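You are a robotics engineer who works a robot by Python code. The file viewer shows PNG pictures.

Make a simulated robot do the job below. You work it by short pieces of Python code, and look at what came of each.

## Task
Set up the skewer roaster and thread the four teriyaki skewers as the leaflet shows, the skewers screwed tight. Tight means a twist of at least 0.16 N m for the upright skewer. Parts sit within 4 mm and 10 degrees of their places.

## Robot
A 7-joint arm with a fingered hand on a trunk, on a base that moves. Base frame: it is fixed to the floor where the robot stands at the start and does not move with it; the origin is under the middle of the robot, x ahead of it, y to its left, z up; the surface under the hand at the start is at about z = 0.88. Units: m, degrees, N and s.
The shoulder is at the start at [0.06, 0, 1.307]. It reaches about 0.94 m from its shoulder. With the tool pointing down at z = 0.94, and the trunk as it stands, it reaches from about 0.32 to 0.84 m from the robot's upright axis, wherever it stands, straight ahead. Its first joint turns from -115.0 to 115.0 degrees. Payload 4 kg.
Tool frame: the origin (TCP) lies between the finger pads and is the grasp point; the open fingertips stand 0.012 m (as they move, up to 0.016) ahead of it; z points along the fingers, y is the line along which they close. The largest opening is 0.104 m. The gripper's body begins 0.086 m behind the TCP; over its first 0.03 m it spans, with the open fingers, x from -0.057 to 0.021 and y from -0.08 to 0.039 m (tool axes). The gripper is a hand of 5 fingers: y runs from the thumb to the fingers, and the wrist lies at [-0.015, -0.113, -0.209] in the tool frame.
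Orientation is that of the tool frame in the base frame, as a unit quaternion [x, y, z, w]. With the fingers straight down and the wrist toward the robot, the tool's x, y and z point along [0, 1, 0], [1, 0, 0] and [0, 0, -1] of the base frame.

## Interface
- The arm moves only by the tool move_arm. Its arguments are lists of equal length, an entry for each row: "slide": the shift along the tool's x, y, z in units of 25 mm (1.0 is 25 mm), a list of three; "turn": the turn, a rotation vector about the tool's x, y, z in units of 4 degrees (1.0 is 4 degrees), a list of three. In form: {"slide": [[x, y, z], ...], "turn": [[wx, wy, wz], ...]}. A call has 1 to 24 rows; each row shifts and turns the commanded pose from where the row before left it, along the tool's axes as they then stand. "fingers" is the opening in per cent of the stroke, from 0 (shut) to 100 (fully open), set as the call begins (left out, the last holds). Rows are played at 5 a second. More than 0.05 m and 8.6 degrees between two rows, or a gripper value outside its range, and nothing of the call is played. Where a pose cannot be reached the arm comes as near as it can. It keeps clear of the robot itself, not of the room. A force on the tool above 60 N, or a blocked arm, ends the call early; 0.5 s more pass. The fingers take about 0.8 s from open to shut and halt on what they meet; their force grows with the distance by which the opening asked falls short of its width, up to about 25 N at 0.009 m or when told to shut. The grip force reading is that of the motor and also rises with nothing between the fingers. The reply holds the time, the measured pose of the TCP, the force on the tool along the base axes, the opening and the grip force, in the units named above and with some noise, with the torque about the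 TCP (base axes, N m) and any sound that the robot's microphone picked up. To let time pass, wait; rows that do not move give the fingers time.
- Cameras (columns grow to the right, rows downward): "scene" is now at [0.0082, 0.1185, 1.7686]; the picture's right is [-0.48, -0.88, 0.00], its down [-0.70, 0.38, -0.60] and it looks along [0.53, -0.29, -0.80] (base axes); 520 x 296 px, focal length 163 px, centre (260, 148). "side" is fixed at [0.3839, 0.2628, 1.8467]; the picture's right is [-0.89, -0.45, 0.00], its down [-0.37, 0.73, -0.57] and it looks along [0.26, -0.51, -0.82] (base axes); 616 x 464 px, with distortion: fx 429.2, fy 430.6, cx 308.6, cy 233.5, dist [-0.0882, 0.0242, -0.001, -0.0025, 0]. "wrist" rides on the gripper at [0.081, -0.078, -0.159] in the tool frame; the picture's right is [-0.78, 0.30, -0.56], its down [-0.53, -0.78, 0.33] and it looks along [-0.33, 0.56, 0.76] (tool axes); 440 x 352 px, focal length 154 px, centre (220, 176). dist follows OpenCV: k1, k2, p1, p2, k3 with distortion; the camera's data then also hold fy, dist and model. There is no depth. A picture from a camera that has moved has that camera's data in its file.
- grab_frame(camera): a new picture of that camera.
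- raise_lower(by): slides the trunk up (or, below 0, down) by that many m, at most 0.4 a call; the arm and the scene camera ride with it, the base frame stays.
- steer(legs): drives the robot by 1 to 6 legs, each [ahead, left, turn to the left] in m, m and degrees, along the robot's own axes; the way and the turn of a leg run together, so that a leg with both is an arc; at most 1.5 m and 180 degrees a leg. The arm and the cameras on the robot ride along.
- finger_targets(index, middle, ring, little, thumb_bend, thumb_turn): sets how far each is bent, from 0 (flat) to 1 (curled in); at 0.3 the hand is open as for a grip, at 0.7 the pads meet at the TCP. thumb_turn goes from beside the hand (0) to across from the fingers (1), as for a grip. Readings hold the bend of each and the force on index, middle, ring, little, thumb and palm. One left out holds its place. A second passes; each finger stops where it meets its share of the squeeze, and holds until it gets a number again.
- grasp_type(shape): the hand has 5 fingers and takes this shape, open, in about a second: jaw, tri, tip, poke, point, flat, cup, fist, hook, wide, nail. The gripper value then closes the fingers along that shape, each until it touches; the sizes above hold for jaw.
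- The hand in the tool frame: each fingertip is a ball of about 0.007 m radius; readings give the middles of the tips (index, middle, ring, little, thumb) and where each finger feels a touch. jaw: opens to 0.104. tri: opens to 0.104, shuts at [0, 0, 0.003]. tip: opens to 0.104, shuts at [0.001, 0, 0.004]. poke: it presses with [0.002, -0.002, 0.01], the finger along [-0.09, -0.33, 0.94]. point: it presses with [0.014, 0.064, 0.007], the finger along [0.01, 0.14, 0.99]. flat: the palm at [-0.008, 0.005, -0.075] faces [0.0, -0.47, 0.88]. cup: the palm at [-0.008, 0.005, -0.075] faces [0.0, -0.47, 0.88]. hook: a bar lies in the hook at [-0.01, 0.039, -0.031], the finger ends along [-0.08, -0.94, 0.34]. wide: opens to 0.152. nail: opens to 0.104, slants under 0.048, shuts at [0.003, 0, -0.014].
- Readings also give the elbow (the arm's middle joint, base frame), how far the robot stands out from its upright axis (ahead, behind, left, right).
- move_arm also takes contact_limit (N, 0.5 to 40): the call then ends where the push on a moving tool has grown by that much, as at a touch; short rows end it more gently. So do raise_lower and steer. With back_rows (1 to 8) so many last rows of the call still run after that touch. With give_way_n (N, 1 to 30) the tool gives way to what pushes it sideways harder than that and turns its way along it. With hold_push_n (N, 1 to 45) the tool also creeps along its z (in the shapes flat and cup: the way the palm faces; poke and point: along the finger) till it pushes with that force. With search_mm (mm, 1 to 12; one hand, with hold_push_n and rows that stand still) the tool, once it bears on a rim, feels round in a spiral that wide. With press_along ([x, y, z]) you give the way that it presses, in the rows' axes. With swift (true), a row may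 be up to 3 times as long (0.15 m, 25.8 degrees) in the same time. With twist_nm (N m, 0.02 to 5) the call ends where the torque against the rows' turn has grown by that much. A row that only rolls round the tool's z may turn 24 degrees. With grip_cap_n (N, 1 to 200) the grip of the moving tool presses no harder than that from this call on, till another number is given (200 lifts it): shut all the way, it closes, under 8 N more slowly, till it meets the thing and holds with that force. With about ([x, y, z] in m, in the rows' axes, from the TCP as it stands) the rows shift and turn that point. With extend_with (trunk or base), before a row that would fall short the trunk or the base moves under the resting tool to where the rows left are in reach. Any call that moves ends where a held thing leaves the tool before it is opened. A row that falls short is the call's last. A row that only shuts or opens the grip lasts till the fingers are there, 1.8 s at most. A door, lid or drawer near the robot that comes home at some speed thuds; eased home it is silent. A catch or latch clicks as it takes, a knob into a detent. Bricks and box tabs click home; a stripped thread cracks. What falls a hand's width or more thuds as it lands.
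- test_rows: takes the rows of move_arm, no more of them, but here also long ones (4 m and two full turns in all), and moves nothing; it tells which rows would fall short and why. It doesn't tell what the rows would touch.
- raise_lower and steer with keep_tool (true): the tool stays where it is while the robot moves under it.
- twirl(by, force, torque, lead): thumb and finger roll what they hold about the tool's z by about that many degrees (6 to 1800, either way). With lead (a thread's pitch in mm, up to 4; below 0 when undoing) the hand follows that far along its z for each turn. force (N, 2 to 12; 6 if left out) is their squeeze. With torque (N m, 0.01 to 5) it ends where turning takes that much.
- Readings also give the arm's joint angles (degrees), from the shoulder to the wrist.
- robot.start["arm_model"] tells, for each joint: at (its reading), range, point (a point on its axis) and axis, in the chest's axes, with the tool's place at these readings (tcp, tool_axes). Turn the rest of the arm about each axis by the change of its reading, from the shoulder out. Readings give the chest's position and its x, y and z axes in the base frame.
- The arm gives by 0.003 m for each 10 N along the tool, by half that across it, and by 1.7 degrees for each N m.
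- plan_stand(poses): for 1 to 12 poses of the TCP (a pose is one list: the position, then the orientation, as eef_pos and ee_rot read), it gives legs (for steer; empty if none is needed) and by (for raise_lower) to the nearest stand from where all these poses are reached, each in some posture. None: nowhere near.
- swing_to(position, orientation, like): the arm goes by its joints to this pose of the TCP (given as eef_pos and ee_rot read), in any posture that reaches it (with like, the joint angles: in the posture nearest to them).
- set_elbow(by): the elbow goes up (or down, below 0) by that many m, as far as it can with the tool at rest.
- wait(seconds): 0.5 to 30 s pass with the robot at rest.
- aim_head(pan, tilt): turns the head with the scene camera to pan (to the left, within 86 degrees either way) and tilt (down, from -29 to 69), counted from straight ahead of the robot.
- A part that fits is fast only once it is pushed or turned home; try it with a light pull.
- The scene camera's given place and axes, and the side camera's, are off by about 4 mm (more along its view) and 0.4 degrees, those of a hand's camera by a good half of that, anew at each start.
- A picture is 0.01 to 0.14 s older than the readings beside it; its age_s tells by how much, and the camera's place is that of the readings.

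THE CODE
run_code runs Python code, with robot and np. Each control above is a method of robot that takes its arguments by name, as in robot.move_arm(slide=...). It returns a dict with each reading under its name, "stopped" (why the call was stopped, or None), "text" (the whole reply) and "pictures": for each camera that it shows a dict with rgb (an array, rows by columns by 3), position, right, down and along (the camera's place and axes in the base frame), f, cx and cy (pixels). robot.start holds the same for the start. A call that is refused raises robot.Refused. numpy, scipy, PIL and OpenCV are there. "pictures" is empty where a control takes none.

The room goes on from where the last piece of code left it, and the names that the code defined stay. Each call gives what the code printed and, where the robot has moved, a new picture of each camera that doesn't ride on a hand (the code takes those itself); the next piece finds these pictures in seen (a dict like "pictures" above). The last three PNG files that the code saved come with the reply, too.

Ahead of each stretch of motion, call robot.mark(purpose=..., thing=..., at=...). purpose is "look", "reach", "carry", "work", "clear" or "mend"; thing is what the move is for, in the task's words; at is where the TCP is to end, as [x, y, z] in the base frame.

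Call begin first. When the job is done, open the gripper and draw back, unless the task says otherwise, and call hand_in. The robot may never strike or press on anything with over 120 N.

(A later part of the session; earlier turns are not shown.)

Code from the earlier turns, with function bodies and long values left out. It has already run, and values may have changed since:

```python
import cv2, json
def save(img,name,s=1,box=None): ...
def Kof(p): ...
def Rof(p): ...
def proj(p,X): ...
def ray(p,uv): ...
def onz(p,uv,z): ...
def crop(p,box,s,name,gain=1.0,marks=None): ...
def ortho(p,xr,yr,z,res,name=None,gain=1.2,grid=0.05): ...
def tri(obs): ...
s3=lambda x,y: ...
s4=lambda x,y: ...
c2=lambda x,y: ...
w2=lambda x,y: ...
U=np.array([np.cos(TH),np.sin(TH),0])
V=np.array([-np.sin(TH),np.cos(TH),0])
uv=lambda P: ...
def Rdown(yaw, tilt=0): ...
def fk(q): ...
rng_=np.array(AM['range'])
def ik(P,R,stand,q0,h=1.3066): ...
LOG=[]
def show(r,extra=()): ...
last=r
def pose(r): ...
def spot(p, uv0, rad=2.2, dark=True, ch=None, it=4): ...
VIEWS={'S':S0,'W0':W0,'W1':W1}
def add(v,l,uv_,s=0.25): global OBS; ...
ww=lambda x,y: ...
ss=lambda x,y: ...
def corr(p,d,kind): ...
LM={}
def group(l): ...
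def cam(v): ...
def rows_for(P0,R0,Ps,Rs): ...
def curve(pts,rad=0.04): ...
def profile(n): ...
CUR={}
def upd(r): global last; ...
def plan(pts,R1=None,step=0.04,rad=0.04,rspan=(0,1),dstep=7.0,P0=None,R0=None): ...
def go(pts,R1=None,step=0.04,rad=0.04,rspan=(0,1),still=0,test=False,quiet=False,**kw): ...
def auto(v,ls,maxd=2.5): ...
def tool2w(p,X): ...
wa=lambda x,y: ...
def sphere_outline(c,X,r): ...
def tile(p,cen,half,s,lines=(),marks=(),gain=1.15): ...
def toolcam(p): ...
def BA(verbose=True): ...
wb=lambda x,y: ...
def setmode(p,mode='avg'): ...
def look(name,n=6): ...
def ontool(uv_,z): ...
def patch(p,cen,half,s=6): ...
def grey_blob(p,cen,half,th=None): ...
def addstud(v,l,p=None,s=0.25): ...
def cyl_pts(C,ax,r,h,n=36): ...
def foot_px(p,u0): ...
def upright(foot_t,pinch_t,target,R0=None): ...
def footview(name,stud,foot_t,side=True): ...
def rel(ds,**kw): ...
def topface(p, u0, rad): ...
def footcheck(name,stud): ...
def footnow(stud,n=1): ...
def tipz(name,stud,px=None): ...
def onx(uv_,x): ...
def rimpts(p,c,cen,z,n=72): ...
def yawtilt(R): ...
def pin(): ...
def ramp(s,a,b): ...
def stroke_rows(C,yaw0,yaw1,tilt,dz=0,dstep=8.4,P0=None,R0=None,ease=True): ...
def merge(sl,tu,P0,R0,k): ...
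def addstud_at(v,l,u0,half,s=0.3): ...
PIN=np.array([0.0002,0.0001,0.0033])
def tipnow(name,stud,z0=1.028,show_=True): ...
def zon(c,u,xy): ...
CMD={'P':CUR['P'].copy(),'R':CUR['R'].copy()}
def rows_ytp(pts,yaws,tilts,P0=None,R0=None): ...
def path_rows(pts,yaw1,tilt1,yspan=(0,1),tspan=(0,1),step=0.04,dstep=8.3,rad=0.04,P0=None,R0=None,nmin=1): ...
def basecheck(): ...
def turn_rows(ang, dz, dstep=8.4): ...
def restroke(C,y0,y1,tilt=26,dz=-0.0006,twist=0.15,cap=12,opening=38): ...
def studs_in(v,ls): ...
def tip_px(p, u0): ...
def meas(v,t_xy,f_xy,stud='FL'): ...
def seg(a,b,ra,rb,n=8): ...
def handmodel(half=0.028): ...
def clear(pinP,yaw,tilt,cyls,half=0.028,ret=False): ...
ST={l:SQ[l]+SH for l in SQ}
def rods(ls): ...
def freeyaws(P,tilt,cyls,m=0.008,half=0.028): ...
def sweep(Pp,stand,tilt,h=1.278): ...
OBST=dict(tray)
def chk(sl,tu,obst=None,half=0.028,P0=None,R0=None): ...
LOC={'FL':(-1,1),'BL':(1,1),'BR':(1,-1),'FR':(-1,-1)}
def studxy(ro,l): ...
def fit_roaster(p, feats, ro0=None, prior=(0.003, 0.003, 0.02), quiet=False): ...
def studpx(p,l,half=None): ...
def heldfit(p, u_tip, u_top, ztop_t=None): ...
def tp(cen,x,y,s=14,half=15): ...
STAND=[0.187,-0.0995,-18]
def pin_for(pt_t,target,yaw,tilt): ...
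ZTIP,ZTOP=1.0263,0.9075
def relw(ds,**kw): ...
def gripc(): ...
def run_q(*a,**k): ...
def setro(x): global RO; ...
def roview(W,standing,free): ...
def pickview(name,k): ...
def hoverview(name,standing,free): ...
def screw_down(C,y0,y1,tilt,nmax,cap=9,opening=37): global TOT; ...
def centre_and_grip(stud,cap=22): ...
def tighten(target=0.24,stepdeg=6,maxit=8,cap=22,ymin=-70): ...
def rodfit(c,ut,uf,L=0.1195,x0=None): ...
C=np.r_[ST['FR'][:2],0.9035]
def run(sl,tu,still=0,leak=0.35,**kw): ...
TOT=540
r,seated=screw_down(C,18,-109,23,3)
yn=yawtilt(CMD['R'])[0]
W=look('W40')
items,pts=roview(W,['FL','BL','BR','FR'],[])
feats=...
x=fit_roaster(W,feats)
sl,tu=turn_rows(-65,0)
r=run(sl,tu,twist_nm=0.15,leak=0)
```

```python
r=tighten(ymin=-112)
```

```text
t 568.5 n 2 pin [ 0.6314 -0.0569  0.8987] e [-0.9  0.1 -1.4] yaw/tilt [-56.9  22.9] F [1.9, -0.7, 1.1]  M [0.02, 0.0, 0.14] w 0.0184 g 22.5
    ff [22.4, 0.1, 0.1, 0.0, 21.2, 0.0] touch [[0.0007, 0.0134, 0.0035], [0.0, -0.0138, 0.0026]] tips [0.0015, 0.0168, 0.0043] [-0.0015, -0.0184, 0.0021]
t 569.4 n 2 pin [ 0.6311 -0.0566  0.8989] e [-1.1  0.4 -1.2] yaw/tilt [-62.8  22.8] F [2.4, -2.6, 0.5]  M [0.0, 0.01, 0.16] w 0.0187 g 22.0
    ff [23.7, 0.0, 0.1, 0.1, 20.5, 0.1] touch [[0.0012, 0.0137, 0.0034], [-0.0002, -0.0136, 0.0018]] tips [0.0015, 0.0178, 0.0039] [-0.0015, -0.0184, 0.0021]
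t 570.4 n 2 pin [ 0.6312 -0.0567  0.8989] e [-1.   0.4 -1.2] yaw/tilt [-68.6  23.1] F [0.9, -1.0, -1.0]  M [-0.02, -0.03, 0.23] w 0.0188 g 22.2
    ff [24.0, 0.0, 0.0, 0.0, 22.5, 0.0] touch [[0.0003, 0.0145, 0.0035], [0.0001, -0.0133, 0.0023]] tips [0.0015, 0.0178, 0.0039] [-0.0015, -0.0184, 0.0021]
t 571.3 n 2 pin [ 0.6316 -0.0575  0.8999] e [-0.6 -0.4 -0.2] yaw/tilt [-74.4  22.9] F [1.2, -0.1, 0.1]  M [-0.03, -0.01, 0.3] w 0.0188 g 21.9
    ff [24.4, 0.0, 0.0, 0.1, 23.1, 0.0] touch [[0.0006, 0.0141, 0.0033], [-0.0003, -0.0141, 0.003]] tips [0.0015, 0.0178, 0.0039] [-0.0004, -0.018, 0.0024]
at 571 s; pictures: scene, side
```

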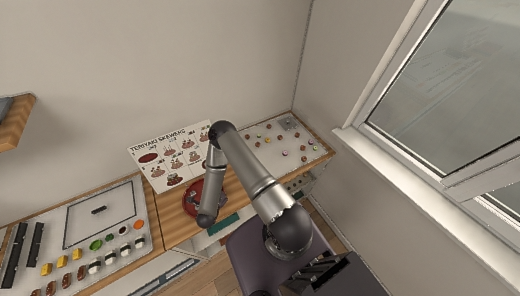

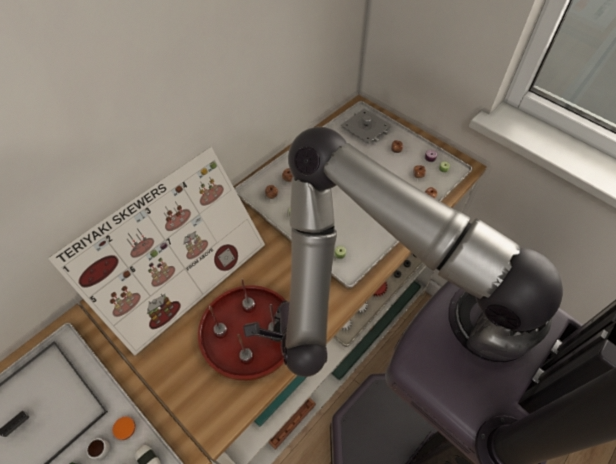

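```python
robot.mark(purpose='clear',thing='front-right skewer',at=pin().tolist())
r=run([[0,0,0]],[[0,0,0]],fingers=42,leak=0)
OBST.update(rods(['FR']))
W=look('W41'); save(W['rgb'],'w.png',2)
print(r['joint angles'],r['elbow'],r['chest position'])
print({k:np.round(v,4).tolist() for k,v in LM.items()})
```

```text
t 572.8 n 1 pin [ 0.6315 -0.0574  0.9001] e [-0.7 -0.3  0. ] yaw/tilt [-74.9  22.9] F [0.4, 0.3, -0.4] [0.23, -0.04, -0.14] M [0.0, -0.01, 0.02] w 0.0456 g 0.1
[-7.2, 83.1, 37.1, 114.5, 54.7, -80.5, 20.9] [0.5815, -0.1815, 1.3585] [0.1876, -0.1003, 1.318]
{'BL': [0.7478, 0.0052, 0.8951], 'BR': [0.7214, -0.081, 0.8951], 'C1': [0.845, -0.4193, 0.9066], 'C2': [0.8311, -0.4989, 0.9066], 'C3': [0.7273, -0.4999, 0.9065], 'C4': [0.6557, -0.6553, 0.9064], 'C5': [0.7878, -0.686, 0.9065], 'C6': [0.5807, -0.7611, 0.9065], 'C7': [0.4834, -0.6906, 0.9065], 'C8': [0.4256, -0.6181, 0.9067], 'FL': [0.6616, 0.0312, 0.8951], 'FR': [0.6352, -0.0547, 0.8951], 'H0': [0.7389, -0.8763, 0.8866], 'H1': [0.6529, -0.8474, 0.8866], 'H2': [0.6813, -0.7626, 0.8866], 'H3': [0.7673, -0.7902, 0.8866], 'L1': [0.5815, -0.3192, 0.9027], 'L2': [0.7517, -0.384, 0.9025], 'L3': [0.7775, -0.5635, 0.9025], 'L4': [0.4204, -0.7448, 0.9024], 'O1': [0.5436, -0.5699, 0.903], 'O2': [0.4715, -0.7705, 0.9031], 'P1': [0.6913, -0.3768, 0.9026], 'P2': [0.7052, -0.5739, 0.9026], 'S1f': [0.6403, -0.3334, 0.8906], 'S1t': [0.6406, -0.3337, 1.0176], 'S2f': [0.5991, -0.4467, 0.8906], 'S2t': [0.5998, -0.4469, 1.0176], 'S3f': [0.7363, -0.4345, 0.8906], 'S3t': [0.7368, -0.4346, 1.0175], 'S4f': [0.6495, -0.5575, 0.8906], 'S4t': [0.6499, -0.5574, 1.0174], 'lf_bl': [0.8905, 0.1439, 0.886], 'lf_br': [0.7749, -0.2587, 0.8834], 'lf_tl': [1.0342, 0.1013, 1.1438], 'lf_tr': [0.9167, -0.2993, 1.144], 'tipFL': [0.6615, 0.0313, 1.0317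], 'topFL': [0.6617, 0.0308, 0.9136]}
at 573 s; pictures: scene, side, w.png
```

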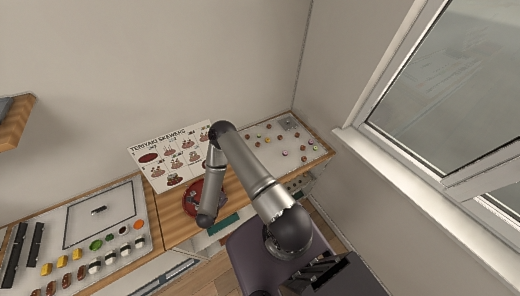

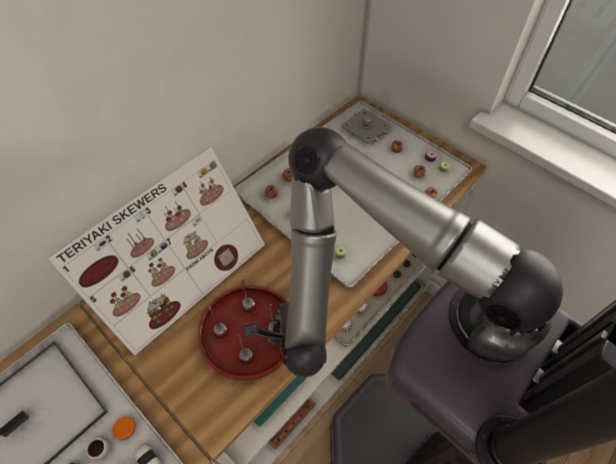

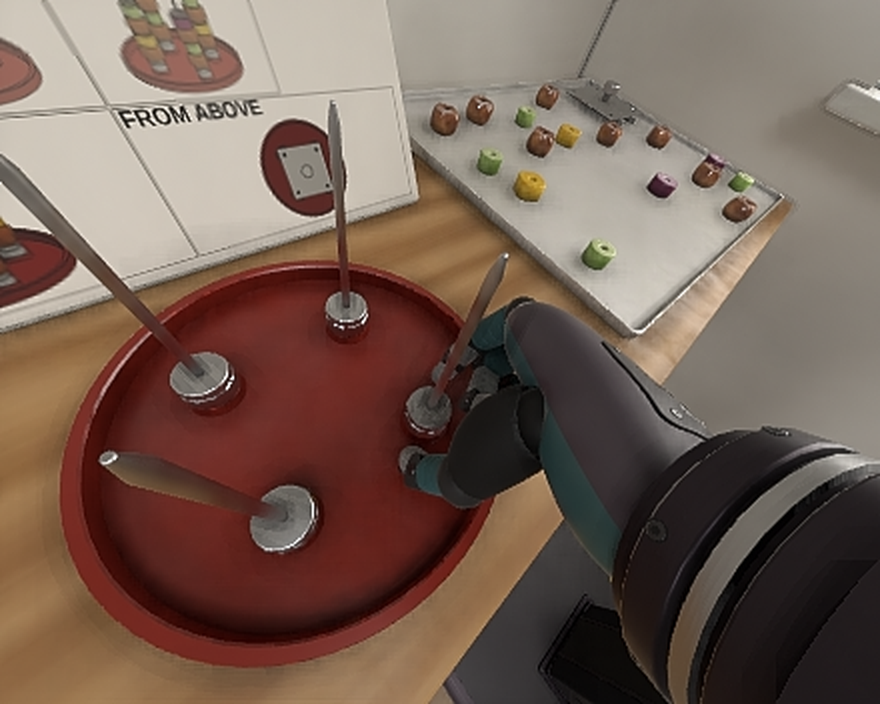

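```python
def obst_for(stud,level_z):
    o={}
    for l in LOC:
        o[l]=(ST[l][0],ST[l][1],1.027,0.0025)
        if l!=stud: o[l+'f']=(ST[l][0],ST[l][1],level_z,0.021)
    return o
def leafclear(P,yaw,tilt,half=0.031):
    Cc,rr=handmodel(half); X=np.array(P)+(Cc-PIN)@Rdown(yaw,tilt).T
    u_=X@U; v_=X@V; dl=((0.812+(X[:,2]-0.883)*0.553-u_)*0.875-rr)[(v_>-0.03)&(v_<0.44)&(X[:,2]<1.17)]
    return dl.min() if len(dl) else 9
for tilt in (23,):
  for z,lz in((0.922,0.935),(0.945,0.956),(0.968,0.983),(0.99,1.003)):
    print('tilt',tilt,'z',z)
    for l in ['FL','BL','BR','FR']:
        o=obst_for(l,lz); own=o.pop(l)
        P=np.r_[ST[l][:2],z]
        print('  ',l,freeyaws(P,tilt,o,m=0.008,half=0.031),'own',round(clear(P,0,tilt,{l:own},0.031)[0]*1000,1),'leaf',[round(leafclear(P,y,tilt)*1000) for y in (-60,0,45,70,100)])
for tilt in (8,10,12,15,18,20,23,26):
    print(tilt,[round(clear(np.r_[ST['FR'][:2],z],0,tilt,{'o':(ST['FR'][0],ST['FR'][1],1.027,0.0025)},0.026)[0]*1000,1) for z in (0.922,0.945,0.96,0.968,0.99)])
print(STAND)
```

```text
tilt 23 z 0.922
   FL [(-180, -60), (140, 175)] own 8.5 leaf [162, 154, 134, 139, 108]
   BL [(-180, -150), (50, 175)] own 8.5 leaf [84, 75, 55, 60, 29]
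   BR [(-40, 120)] own 8.5 leaf [82, 74, 54, 58, 28]
   FR [(-130, 30)] own 8.5 leaf [161, 152, 132, 137, 106]
tilt 23 z 0.945
   FL [(-180, -60), (25, 30), (115, 175)] own 8.5 leaf [173, 165, 145, 150, 119]
   BL [(-180, -150), (-65, -60), (25, 175)] own 8.5 leaf [95, 86, 67, 71, 41]
   BR [(-155, -150), (-65, 120)] own 8.5 leaf [93, 85, 65, 70, 39]
   FR [(-155, 30), (115, 120)] own 8.5 leaf [172, 164, 144, 148, 118]
tilt 23 z 0.968
   FL [(-180, -60), (0, 30), (90, 175)] own 8.5 leaf [185, 176, 156, 161, 130]
   BL [(-180, -150), (-90, -60), (0, 175)] own 8.5 leaf [106, 98, 78, 82, 52]
   BR [(-180, -150), (-90, 120)] own 8.5 leaf [104, 96, 76, 81, 50]
   FR [(-180, 30), (90, 120)] own 8.5 leaf [183, 175, 155, 159, 129]
tilt 23 z 0.99
   FL [(-180, -60), (-10, 30), (80, 175)] own 8.5 leaf [195, 187, 167, 172, 150]
   BL [(-180, -150), (-100, -60), (-10, 175)] own 8.5 leaf [116, 108, 88, 93, 71]
   BR [(-180, -150), (-100, 120), (170, 175)] own 8.5 leaf [115, 107, 87, 91, 70]
   FR [(-180, 30), (80, 120), (170, 175)] own 8.5 leaf [194, 185, 165, 170, 149]
8 [np.float64(-9.3), np.float64(-0.1), np.float64(3.0), np.float64(3.0), np.float64(3.0)]
10 [np.float64(-6.3), np.float64(0.8), np.float64(3.8), np.float64(3.8), np.float64(3.8)]
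12 [np.float64(-3.4), np.float64(2.3), np.float64(4.6), np.float64(4.6), np.float64(4.6)]
15 [np.float64(1.3), np.float64(5.1), np.float64(5.7), np.float64(5.7), np.float64(5.7)]
18 [np.float64(6.0), np.float64(6.8), np.float64(6.8), np.float64(6.8), np.float64(6.8)]
20 [np.float64(7.5), np.float64(7.5), np.float64(7.5), np.float64(7.5), np.float64(7.5)]
23 [np.float64(8.5), np.float64(8.5), np.float64(8.5), np.float64(8.5), np.float64(8.5)]
26 [np.float64(9.5), np.float64(9.5), np.float64(9.5), np.float64(9.5), np.float64(9.5)]
[0.187, -0.0995, -18]
at 573 s; pictures: none, as the robot has not moved
```

```python
print(rng_)
qn=np.array(last['joint angles'])
def reach(P,yaw,tilt,stand,h=1.3066,q0=None):
    R=Rdown(yaw,tilt); best=None
    for q_ in ([q0] if q0 is not None else [])+[qn,np.array([-30,70,30,80,20,-60,10.]),np.array([0,60,0,90,0,-30,0.])]:
        q,e=ik(np.array(P)-R@PIN,R,stand,q_,h)
        if e<1: 
            return q,e
        if best is None or e<best[1]: best=(q,e)
    return best
for stand in ([0.183,-0.0985,-18],[0.145,-0.215,-18],[0.135,-0.245,-18]):
    print('stand',stand,uv(np.r_[stand[:2],0]))
    for l,y in (('FL',-72),('BL',62),('BR',-25),('FR',-40)):
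        for z in (0.922,1.06):
            q,e=reach(np.r_[ST[l][:2],z],y,22,stand); print('  ',l,y,z,q.round(0),round(e,1))
    for l in ['C1','C2','C5','C6','C8','L4','O2','L1']:
        b=np.degrees(np.arctan2(LM[l][1]-stand[1],LM[l][0]-stand[0]))
        q,e=reach(np.r_[LM[l][:2],0.897],b-30,22,stand); print('  ',l,round(b-30),q.round(0),round(e,1))
    b=np.degrees(np.arctan2(-0.82-stand[1],0.71-stand[0]))
    for t in (0,):
        q,e=reach([0.71,-0.82,0.915],b,t,stand); print('   plate',round(b),q.round(0),round(e,1))
```

```text
[[-112.  112.]
 [ -18.  155.]
 [-147.  147.]
 [   2.  152.]
 [-164.  164.]
 [-115.  115.]
 [-172.  172.]]
stand [0.183, -0.0985, -18] [ 0.2043 -0.0382]
   FL -72 0.922 [-15.  81.  46. 106.  65. -83.  11.] 0.0
   FL -72 1.06 [ -8.  64.  60. 115.  78. -88.   2.] 0.0
   BL 62 0.922 [  8.  83.  41.  71.   1.  40. -71.] 0.0
   BL 62 1.06 [ 16.  71.  54.  79. -11.  47. -54.] 0.0
   BR -25 0.922 [  6.  69.  25. 112.  11. -40.  -2.] 0.0
   BR -25 1.06 [ 21.  51.  45. 121.  38. -33. -28.] 0.0
   FR -40 0.922 [ -1.  72.  27. 126.  26. -64.   8.] 0.0
   FR -40 1.06 [ 19.  55.  55. 136.  47. -61. -15.] 0.0
   C1 -56 [ 18.  78.  12.  69.  30. -11.  -7.] 0.0
   C2 -62 [21. 81.  6. 61. 33. -5. -5.] 0.0
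   C5 -74 [ 26.  97. -19.  25.  35.  18.  17.] 0.0
   C6 -89 [48. 84.  2. 53. 32.  1. -2.] 0.0
   C8 -95 [ 62.  69.   6. 100.  -4. -31.  27.] 0.0
   L4 -100 [ 65.  76.   8.  75.   4. -13.  18.] 0.0
   O2 -97 [62. 80. 10. 64. 22. -6. -1.] 0.0
   L1 -59 [ 29.  70.   9. 123.  -2. -54.  21.] 0.0
   plate -54 [ 40. 105.  90.   2. -90.  30.  -3.] 42.6
stand [0.145, -0.215, -18] [ 0.2035 -0.1607]
   FL -72 0.922 [-30.  85.  49.  85.  73. -85.   2.] 0.0
   FL -72 1.06 [-25.  70.  59.  93.  82. -92.  -4.] 0.0
   BL 62 0.922 [ -9.  86.  39.  58.   6.  40. -64.] 0.0
   BL 62 1.06 [ -5.  70.  44.  67.   2.  45. -53.] 0.0
   BR -25 0.922 [ -6.  73.  34. 102.  32. -44. -15.] 0.0
   BR -25 1.06 [  3.  56.  48. 111.  54. -42. -34.] 0.0
   FR -40 0.922 [-14.  76.  38. 113.  44. -66.  -1.] 0.0
   FR -40 1.06 [ -3.  59.  56. 122.  61. -68. -16.] 0.0
   C1 -46 [  9.  78.  13.  71.  32. -13.  -9.] 0.0
   C2 -52 [ 14.  79.  10.  67.  32. -10.  -7.] 0.0
   C5 -66 [21. 86. -3. 49. 33.  4.  4.] 0.0
   C6 -81 [ 47.  76.  11.  76.  12. -14.  10.] 0.0
   C8 -85 [ 52.  68.   4. 115.  -6. -45.  28.] 0.0
   L4 -93 [ 58.  70.   5.  96.  -4. -28.  28.] 0.0
   O2 -90 [ 50.  72.   1.  87.  -6. -21.  36.] 0.0
   L1 -43 [ 17.  72.  14. 124.   2. -56.  14.] 0.0
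   plate -47 [ 31.  94.  -7.  21.  15.  28. -10.] 0.0
stand [0.135, -0.245, -18] [ 0.2031 -0.1924]
   FL -72 0.922 [-34.  87.  51.  78.  74. -85.  -1.] 0.0
   FL -72 1.06 [-30.  71.  58.  86.  84. -92.  -7.] 0.0
   BL 62 0.922 [-14.  87.  38.  53.   7.  41. -62.] 0.0
   BL 62 1.06 [ -7.  75.  50.  62.  -8.  46. -45.] 0.0
   BR -25 0.922 [-10.  74.  35.  99.  37. -44. -18.] 0.0
   BR -25 1.06 [ -0.  59.  50. 107.  57. -45. -37.] 0.0
   FR -40 0.922 [-17.  77.  41. 108.  47. -67.  -5.] 0.0
   FR -40 1.06 [ -8.  60.  56. 117.  63. -69. -18.] 0.0
   C1 -44 [  7.  78.  15.  70.  35. -13. -13.] 0.0
   C2 -50 [ 11.  79.  11.  68.  32. -10.  -8.] 0.0
   C5 -64 [19. 84. -1. 53. 34.  1.  1.] 0.0
   C6 -79 [ 44.  74.   9.  80.   7. -16.  16.] 0.0
   C8 -82 [ 48.  68.   3. 118.  -6. -49.  29.] 0.0
   L4 -90 [ 59.  70.   9. 100.  -1. -31.  22.] 0.0
   O2 -87 [ 48.  71.   1.  91.  -6. -24.  34.] 0.0
   L1 -39 [ 15.  73.  18. 123.   3. -56.  10.] 0.0
   plate -45 [ 28.  90.  -9.  32.  21.  22. -15.] 0.0
at 573 s; pictures: none, as the robot has not moved
```

```python
p0=pin(); zt=-CUR['R'][:,2]
sl,tu,Pe,Re=path_rows([p0+zt*0.085,[0.60,-0.135,1.055]],-60,20,yspan=(0.5,1),tspan=(0.5,1))
chk(sl,tu,half=0.030)
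t=robot.test_rows(slide=sl,turn=tu); print(t['text'][:300])
if 'every row is in reach' in t['text']:
    robot.mark(purpose='clear',thing='front-right skewer',at=Pe.tolist())
    r=run(sl,tu)
    W=look('W42')
    if not r['stopped']:
        robot.mark(purpose='reach',thing='chicken pieces on the tray',at=(Pe+np.r_[-0.155*V[:2]-0.008*U[:2],0]).tolist())
        r=upd(robot.steer(legs=[[-0.008,-0.155,0]])); CMD['P'],CMD['R']=CUR['P'].copy(),CUR['R'].copy()
        print(r['text'])
        W2=look('W43'); save(np.hstack([W['rgb'],W2['rgb']]),'w.png',2)
```

```text
clear mm [(5.9, 'FRf', 0), (10.0, 'FR', 0), (45.1, 'FLf', 0), (51.0, 'FL', 0)]
every row is in reach
fingertips at the last pose, as now bent (base frame): [[0.614, -0.16, 1.054], [0.575, -0.144, 1.1], [0.558, -0.151, 1.102], [0.547, -0.156, 1.103], [0.584, -0.109, 1.056]]
t 574.9 n 7 pin [ 0.5993 -0.133   1.0525] e [-0.7  2.  -2.5] yaw/tilt [-60.   19.9] F [-1.1, -0.5, -0.1]  M [0.0, 0.0, 0.0] w 0.0456 g 0.1
time_s: 576.7
eef_pos: [0.5423, -0.2794, 1.0552]
ee_rot: [0.952, 0.253, 0.167, -0.046]
ft_force: [0.2, 0.4, 0.3]
moment: [0.0, 0.0, 0.03]
width: 0.0456
gripper_force: 0.0
shape: tip
bend: [0.52, 0.93, 0.95, 0.96, 0.51, 1.0]
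finger forces: [0.1, 0.1, 0.0, 0.1, 0.1, 0.1]
fingertips: [[-0.0003, 0.0283, 0.0042], [-0.0081, -0.0042, -0.0485], [-0.0238, -0.007, -0.0558], [-0.0354, -0.0074, -0.0615], [0.0006, -0.0303, 0.0025]]
joint angles: [17.7, 48.5, 46.8, 140.8, 54.1, -64.2, 0.7]
elbow: [0.3978, -0.413, 1.5409]
trunk travel left (down, up): [-0.889, 0.101]
robot x, y, heading: [0.1312, -0.2419, -17.9]
stands out: [0.442, 0.276, 0.276, 0.276]
chest position: [0.132, -0.2434, 1.3098]
chest axes: [[0.9519, -0.3066, -0.0012], [0.3066, 0.9519, -0.0003], [0.0013, -0.0001, 1.0]]
head pan, tilt: [-28.9, 52.8]
at 577 s; pictures: scene, side, w.png
```

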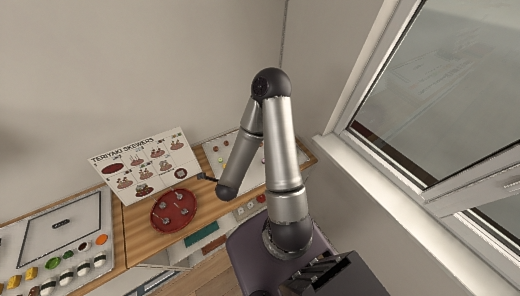

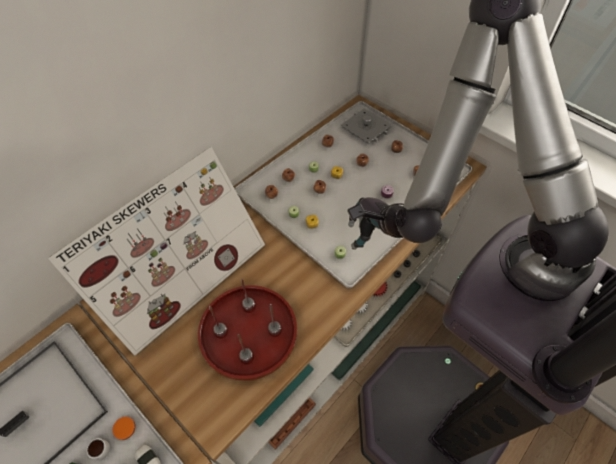

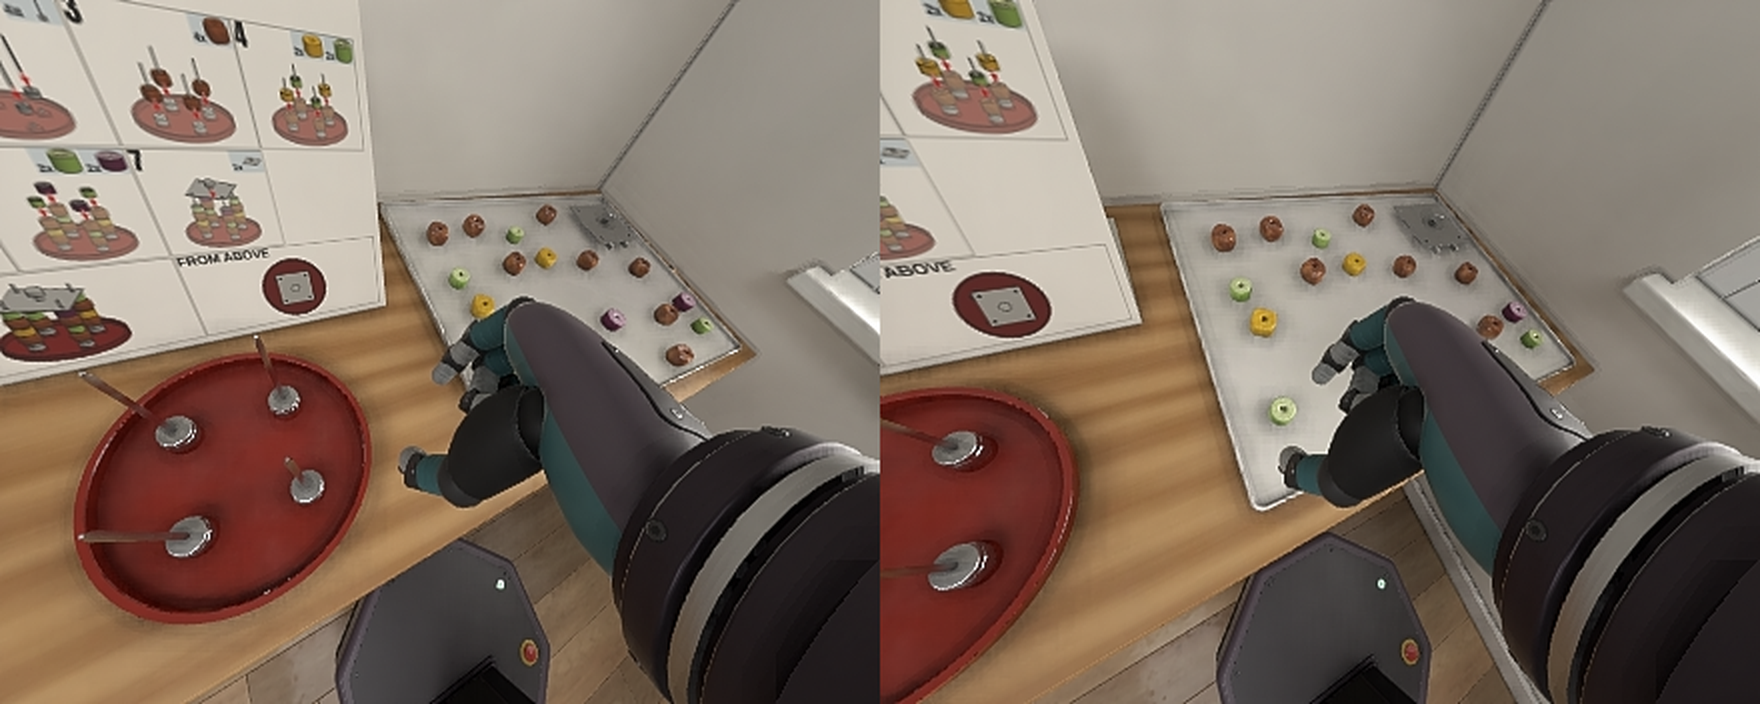

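```python
STAND=[0.1312,-0.2419,-17.9]
W=VIEWS['W43']; tc=toolcam(W)
ft=np.array(last['fingertips'])
lines=[]
for z in (-0.005,-0.015,-0.025,-0.035):
    lines.append(proj(tc,[[-0.009,y,z] for y in np.linspace(-0.02,0.04,7)]))
for y in (-0.01,0,0.01,0.02):
    lines.append(proj(tc,[[-0.009,y,z] for z in np.linspace(-0.035,-0.005,4)]))
a=tile(W,(238,195),40,10,gain=1.8); b=tile(W,(238,195),40,10,lines=lines,marks=proj(tc,ft),gain=1.8)
save(np.hstack([a,b]),'t.png')
c=cam(W); names=['C1','C2','C3','C4','C5','C6','L1','L2','L3','P1','P2','O2']
pts=[proj(c,LM[n])[0] for n in names]
save(np.vstack([np.hstack([tile(W,u,12,14,marks=[u],gain=1.2) for u in pts[i:i+4]]) for i in range(0,12,4)]),'u.png')
for L in LOG:
    pass
seenb={}
for L in LOG:
    if L.get('shape')=='tip' and 'bend' in L: seenb[round(L['width'],3)]=(L['bend'],L['fingertips'][1])
for k in sorted(seenb): print(k,seenb[k])
```

```text
0.0 ([0.69, 0.98, 1.0, 1.0, 0.68, 1.0], [-0.008, -0.0024, -0.0554])
0.001 ([0.68, 0.98, 0.99, 1.0, 0.68, 1.0], [-0.0073, -0.0042, -0.0548])
0.003 ([0.66, 0.93, 0.95, 0.96, 0.65, 1.0], [-0.0085, -0.002, -0.0479])
0.008 ([0.71, 1.0, 1.0, 1.0, 0.72, 1.0], [-0.0086, -0.0025, -0.059])
0.011 ([0.67, 0.93, 0.95, 0.96, 0.64, 1.0], [-0.0074, -0.0032, -0.0477])
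0.014 ([0.71, 1.0, 1.0, 1.0, 0.67, 1.0], [-0.0086, -0.0025, -0.059])
0.018 ([0.62, 1.0, 1.0, 1.0, 0.62, 1.0], [-0.0081, -0.0018, -0.0585])
0.019 ([0.62, 1.0, 1.0, 1.0, 0.62, 1.0], [-0.0081, -0.0018, -0.0585])
0.02 ([0.62, 0.95, 0.98, 0.99, 0.61, 1.0], [-0.0094, -0.0037, -0.0506])
0.021 ([0.6, 0.97, 0.99, 1.0, 0.62, 1.0], [-0.0077, -0.0031, -0.0542])
0.022 ([0.6, 1.0, 1.0, 1.0, 0.62, 1.0], [-0.0082, -0.0021, -0.0586])
0.023 ([0.6, 0.98, 1.0, 1.0, 0.62, 1.0], [-0.0091, -0.0034, -0.0549])
0.024 ([0.6, 1.0, 1.0, 1.0, 0.62, 1.0], [-0.0081, -0.0019, -0.0592])
0.025 ([0.61, 1.0, 1.0, 1.0, 0.6, 1.0], [-0.0072, -0.0029, -0.0597])
0.026 ([0.6, 0.95, 0.97, 0.98, 0.62, 1.0], [-0.0091, -0.0024, -0.0502])
0.027 ([0.58, 0.93, 0.95, 0.96, 0.61, 1.0], [-0.0084, -0.0037, -0.0482])
0.034 ([0.56, 0.93, 0.95, 0.96, 0.57, 1.0], [-0.0095, -0.0031, -0.0471])
0.036 ([0.54, 0.93, 0.95, 0.96, 0.57, 1.0], [-0.0091, -0.0036, -0.0467])
0.037 ([0.54, 0.93, 0.95, 0.96, 0.56, 1.0], [-0.0086, -0.003, -0.0461])
0.038 ([0.54, 0.93, 0.95, 0.96, 0.55, 1.0], [-0.0086, -0.0037, -0.047])
0.039 ([0.55, 0.93, 0.95, 0.96, 0.53, 1.0], [-0.009, -0.0036, -0.0462])
0.04 ([0.54, 0.93, 0.95, 0.96, 0.55, 1.0], [-0.009, -0.0039, -0.0475])
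0.041 ([0.54, 0.92, 0.95, 0.96, 0.54, 1.0], [-0.0088, -0.0041, -0.0447])
0.043 ([0.53, 0.93, 0.95, 0.96, 0.53, 1.0], [-0.0084, -0.0037, -0.0482])
0.046 ([0.52, 0.93, 0.95, 0.96, 0.51, 1.0], [-0.0081, -0.0042, -0.0485])
0.048 ([0.51, 0.93, 0.95, 0.96, 0.53, 1.0], [-0.0079, -0.0032, -0.0468])
0.103 ([0.31, 0.9, 0.92, 0.92, 0.3, 0.97], [-0.0097, -0.0029, -0.043])
at 577 s; pictures: t.png, u.png
```

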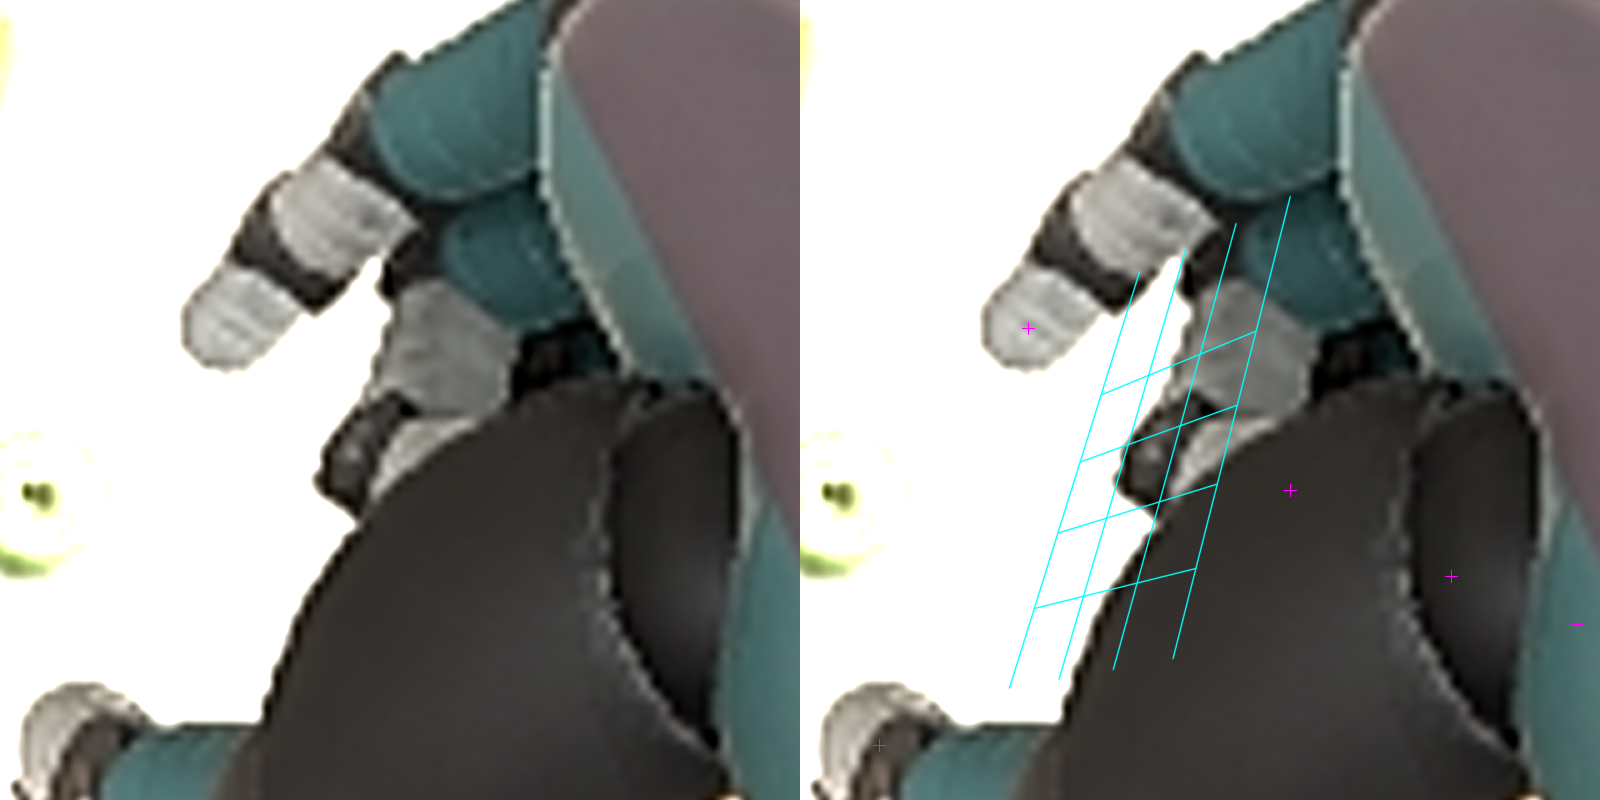

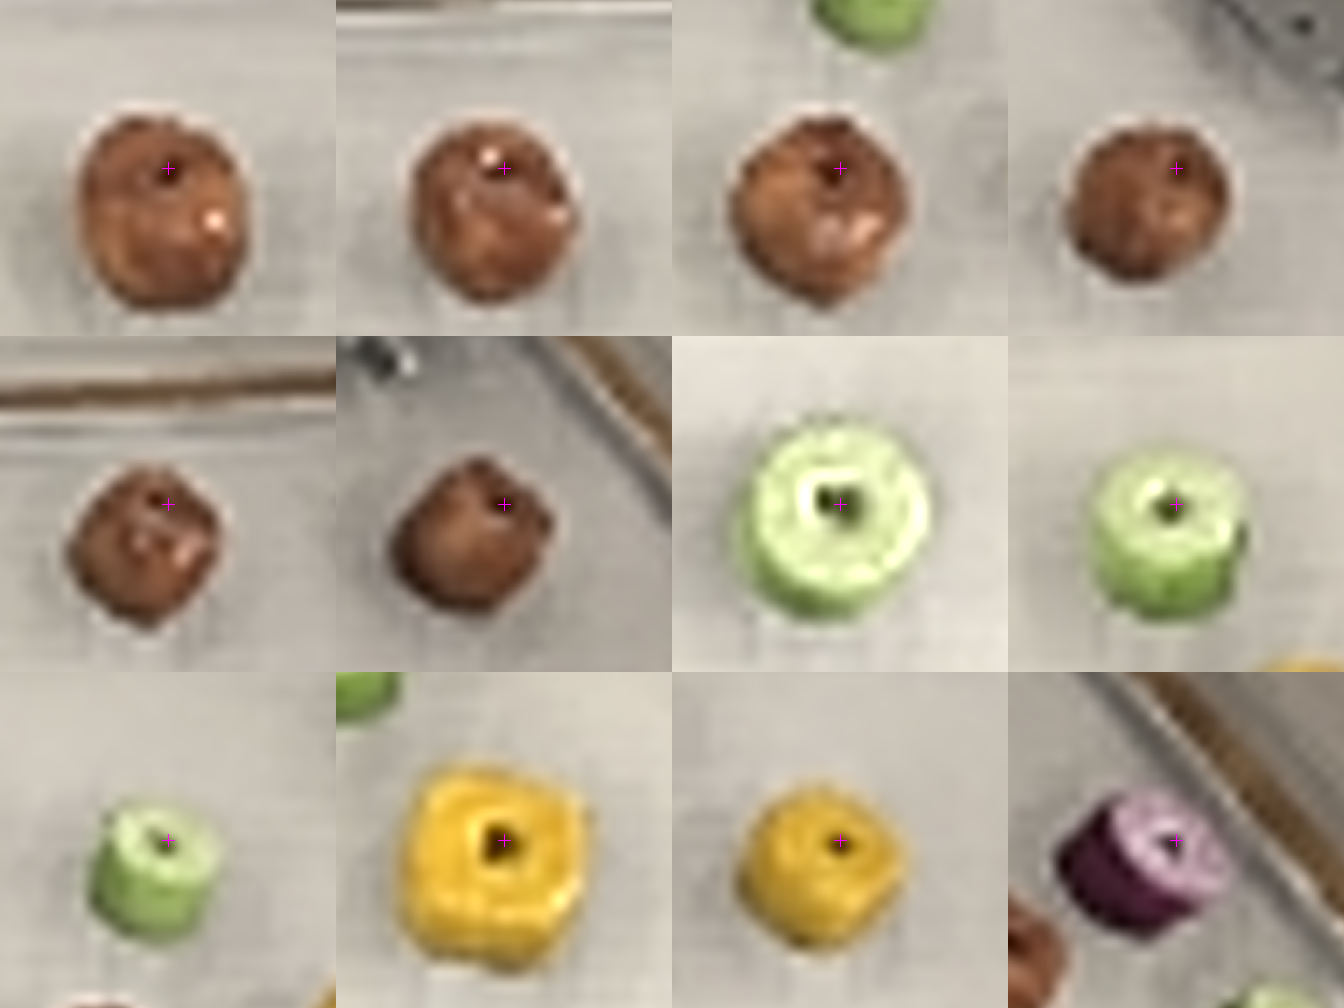

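```python
FOOD=['C1','C2','C3','C4','C5','C6','C7','C8','P1','P2','L1','L2','L3','L4','O1','O2']
def topview(v,X,half=0.032,n=160,z=None):
    c=cam(v); g=np.linspace(half,-half,n); xx,yy=np.meshgrid(g,g,indexing='ij')   # up = +x, left = +y
    Pw=np.c_[X[0]+xx.ravel(),X[1]+yy.ravel(),np.full(n*n,X[2] if z is None else z)]
    u=proj(c,Pw).astype(np.float32); p=VIEWS[v] if isinstance(v,str) else v
    return np.clip(cv2.remap(p['f32'],u[:,0].reshape(n,n),u[:,1].reshape(n,n),cv2.INTER_CUBIC)*1.25,0,255).astype(np.uint8)
def visible(v,X):
    p=VIEWS[v]; c=cam(v); d=np.array(X)-c['position']
    if d@np.array(c['along'])<0.05: return None
    u=proj(c,X)[0]; h,w=p['f32'].shape[:2]
    if not(10<u[0]<w-10 and 10<u[1]<h-10): return None
    px=p['f32'][int(u[1])-4:int(u[1])+5,int(u[0])-4:int(u[0])+5].reshape(-1,3).mean(0)
    if px[0]<px[2]*1.4 or px[0]<60: return None
    return np.linalg.norm(d),np.degrees(np.arccos(-d[2]/np.linalg.norm(d)))
rows=[]
for n in FOOD[:10]:
    vs=[(visible(v,LM[n]),v) for v in VIEWS]; vs=[(a[1]+a[0]*30*(0.36 if 'dist' in VIEWS[v] else 1),a,v) for a,v in vs if a]; vs.sort(key=lambda t:t[0])
    print(n,[(v,round(a[0],2),round(a[1])) for _,a,v in vs[:6]])
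    ims=[topview(v,LM[n],z=0.899,n=140) for _,a,v in vs[:6]]; ims+=[np.zeros_like(ims[0])]*(6-len(ims))
    rows.append(np.vstack(ims))
save(np.hstack(rows),'t.png')
```

```text
C1 [('W1', np.float64(0.51), 34), ('S', np.float64(1.24), 41), ('W11s', np.float64(1.24), 41), ('W12s', np.float64(1.24), 41), ('W13s', np.float64(1.24), 41), ('W35', np.float64(0.3), 49)]
C2 [('W35', np.float64(0.28), 46), ('W1', np.float64(0.55), 39), ('S', np.float64(1.28), 43), ('W11s', np.float64(1.28), 43), ('W12s', np.float64(1.28), 43), ('W13s', np.float64(1.28), 43)]
C3 [('W21', np.float64(0.23), 17), ('W20', np.float64(0.21), 19), ('W35', np.float64(0.22), 27), ('S', np.float64(1.25), 42), ('W11s', np.float64(1.25), 42), ('W12s', np.float64(1.25), 42)]
C4 [('S', np.float64(1.34), 46), ('W11s', np.float64(1.34), 46), ('W12s', np.float64(1.34), 46), ('W13s', np.float64(1.34), 46), ('W1', np.float64(0.62), 47), ('W43', np.float64(0.57), 55)]
C5 [('W35', np.float64(0.33), 53), ('S', np.float64(1.39), 48), ('W11s', np.float64(1.39), 48), ('W12s', np.float64(1.39), 48), ('W13s', np.float64(1.39), 48), ('W43', np.float64(0.64), 59)]
C6 [('S', np.float64(1.4), 48), ('W11s', np.float64(1.4), 48), ('W12s', np.float64(1.4), 48), ('W13s', np.float64(1.4), 48), ('W35', np.float64(0.34), 55), ('W1', np.float64(0.71), 53)]
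C7 [('S', np.float64(1.34), 46), ('W1', np.float64(0.67), 51), ('W2', np.float64(0.55), 56), ('W7', np.float64(0.55), 57), ('W43', np.float64(0.59), 56), ('W4', np.float64(0.52), 61)]
C8 [('S', np.float64(1.28), 43), ('W42', np.float64(0.66), 61)]
P1 [('W21', np.float64(0.25), 22), ('W20', np.float64(0.22), 24), ('Wg', np.float64(0.2), 28), ('W1', np.float64(0.46), 23), ('W35', np.float64(0.24), 31), ('W2', np.float64(0.36), 30)]
P2 [('W21', np.float64(0.25), 27), ('W20', np.float64(0.24), 29), ('W35', np.float64(0.23), 31), ('S', np.float64(1.29), 43), ('W11s', np.float64(1.29), 43), ('W12s', np.float64(1.29), 43)]
at 577 s; pictures: t.png
```

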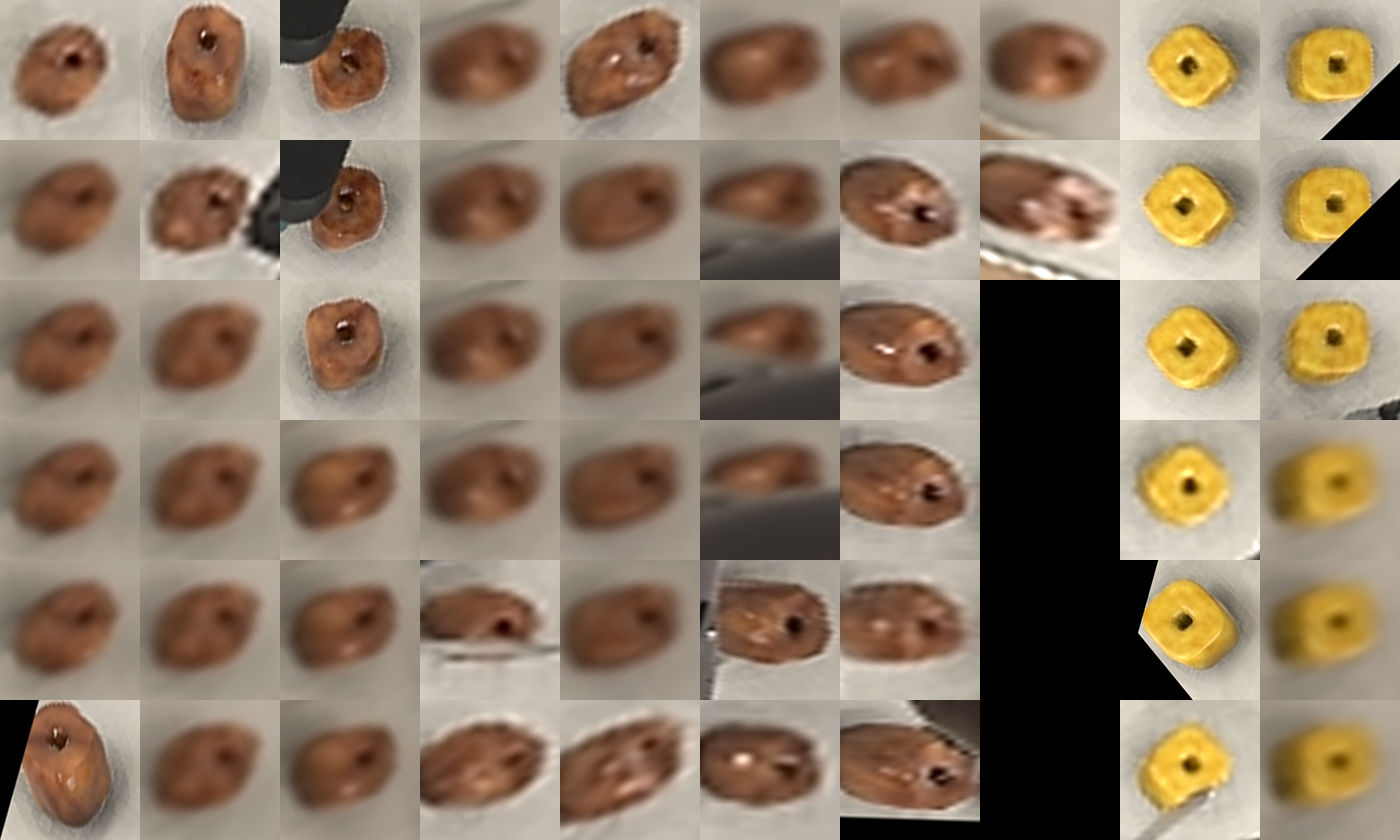

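```python
TILT=20
def sendok(sl,tu):
    for i in range(0,len(sl),24): pass
    t=robot.test_rows(slide=sl,turn=tu); ok='every row is in reach' in t['text']
    if not ok: print(t['text'][:600])
    return ok
def to_piece(n,yaw,via=(),z=0.899,opening=52,yspan=(0,0.75),hz=0.045,go=True,thing=None,minclear=4):
    X=np.r_[LM[n][:2],z]
    sl,tu,Pe,Re=path_rows(list(via)+[X+[0,0,hz+0.02],X],yaw,TILT,yspan=yspan,rad=0.05,step=0.045)
    o={k:v for k,v in OBST.items() if k!=n}; c=chk(sl,tu,o,half=0.035); print('   rows',len(sl))
    if not sendok(sl,tu) or c[0][0]<minclear or not go: print('NOT GOING'); return None
    robot.mark(purpose='reach',thing=thing or KIND[n[0]],at=Pe.tolist())
    return run(sl,tu,fingers=opening,leak=0.0)
KIND={'C':'chicken piece','L':'leek piece','P':'pineapple piece','O':'red onion piece'}
def pieceview(name,n):
    W=look(name); c=cam(W); u=proj(c,LM[n])[0]; pp=proj(c,np.r_[pin()[:2],LM[n][2]])[0]
    a=tile(W,u,30,10,marks=[u,pp],gain=1.4); b=topview(W,LM[n],half=0.04,n=600)
    save(np.hstack([a,b]),'t.png'); return W,u
print({k:np.round(v,3).tolist() for k,v in OBST.items()})
r=to_piece('C3',-80)
if r: W,u=pieceview('F1','C3'); print(u,r['joint angles']); save(W['rgb'],'w.png',2)
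```

```text
{'C1': [0.845, -0.419, 0.908, 0.02], 'C2': [0.831, -0.499, 0.908, 0.02], 'C3': [0.727, -0.5, 0.908, 0.02], 'C4': [0.656, -0.655, 0.907, 0.02], 'C5': [0.788, -0.686, 0.908, 0.02], 'C6': [0.581, -0.761, 0.908, 0.02], 'C7': [0.483, -0.691, 0.907, 0.02], 'C8': [0.426, -0.618, 0.908, 0.02], 'L1': [0.581, -0.319, 0.904, 0.017], 'L2': [0.752, -0.384, 0.903, 0.017], 'L3': [0.778, -0.564, 0.904, 0.017], 'L4': [0.42, -0.745, 0.903, 0.017], 'O1': [0.544, -0.57, 0.904, 0.017], 'O2': [0.471, -0.771, 0.904, 0.017], 'P1': [0.691, -0.377, 0.904, 0.02], 'P2': [0.705, -0.574, 0.904, 0.02], 'FL': [0.657, 0.03, 1.029, 0.002], 'FLf': [0.657, 0.03, 0.909, 0.015], 'BL': [0.744, 0.005, 1.029, 0.002], 'BLf': [0.744, 0.005, 0.909, 0.015], 'BR': [0.718, -0.081, 1.029, 0.002], 'BRf': [0.718, -0.081, 0.909, 0.015], 'FR': [0.632, -0.056, 1.029, 0.002], 'FRf': [0.632, -0.056, 0.909, 0.015]}
   clear mm [(15.2, 'P2', 9), (26.9, 'L3', 9), (59.0, 'P1', 9), (61.3, 'L2', 9)]
   rows 10
t 579.3 n 10 pin [ 0.7265 -0.4999  0.8979] e [-0.8  0.  -1.1] yaw/tilt [-79.8  19.9] F [-0.7, 0.0, -0.7]  M [0.03, 0.0, 0.0] w 0.054 g 0.1
[215.4147 202.9934] [21.8, 76.4, 28.6, 88.2, 53.9, -45.6, -15.8]
at 579 s; pictures: scene, side, t.png, w.png
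```

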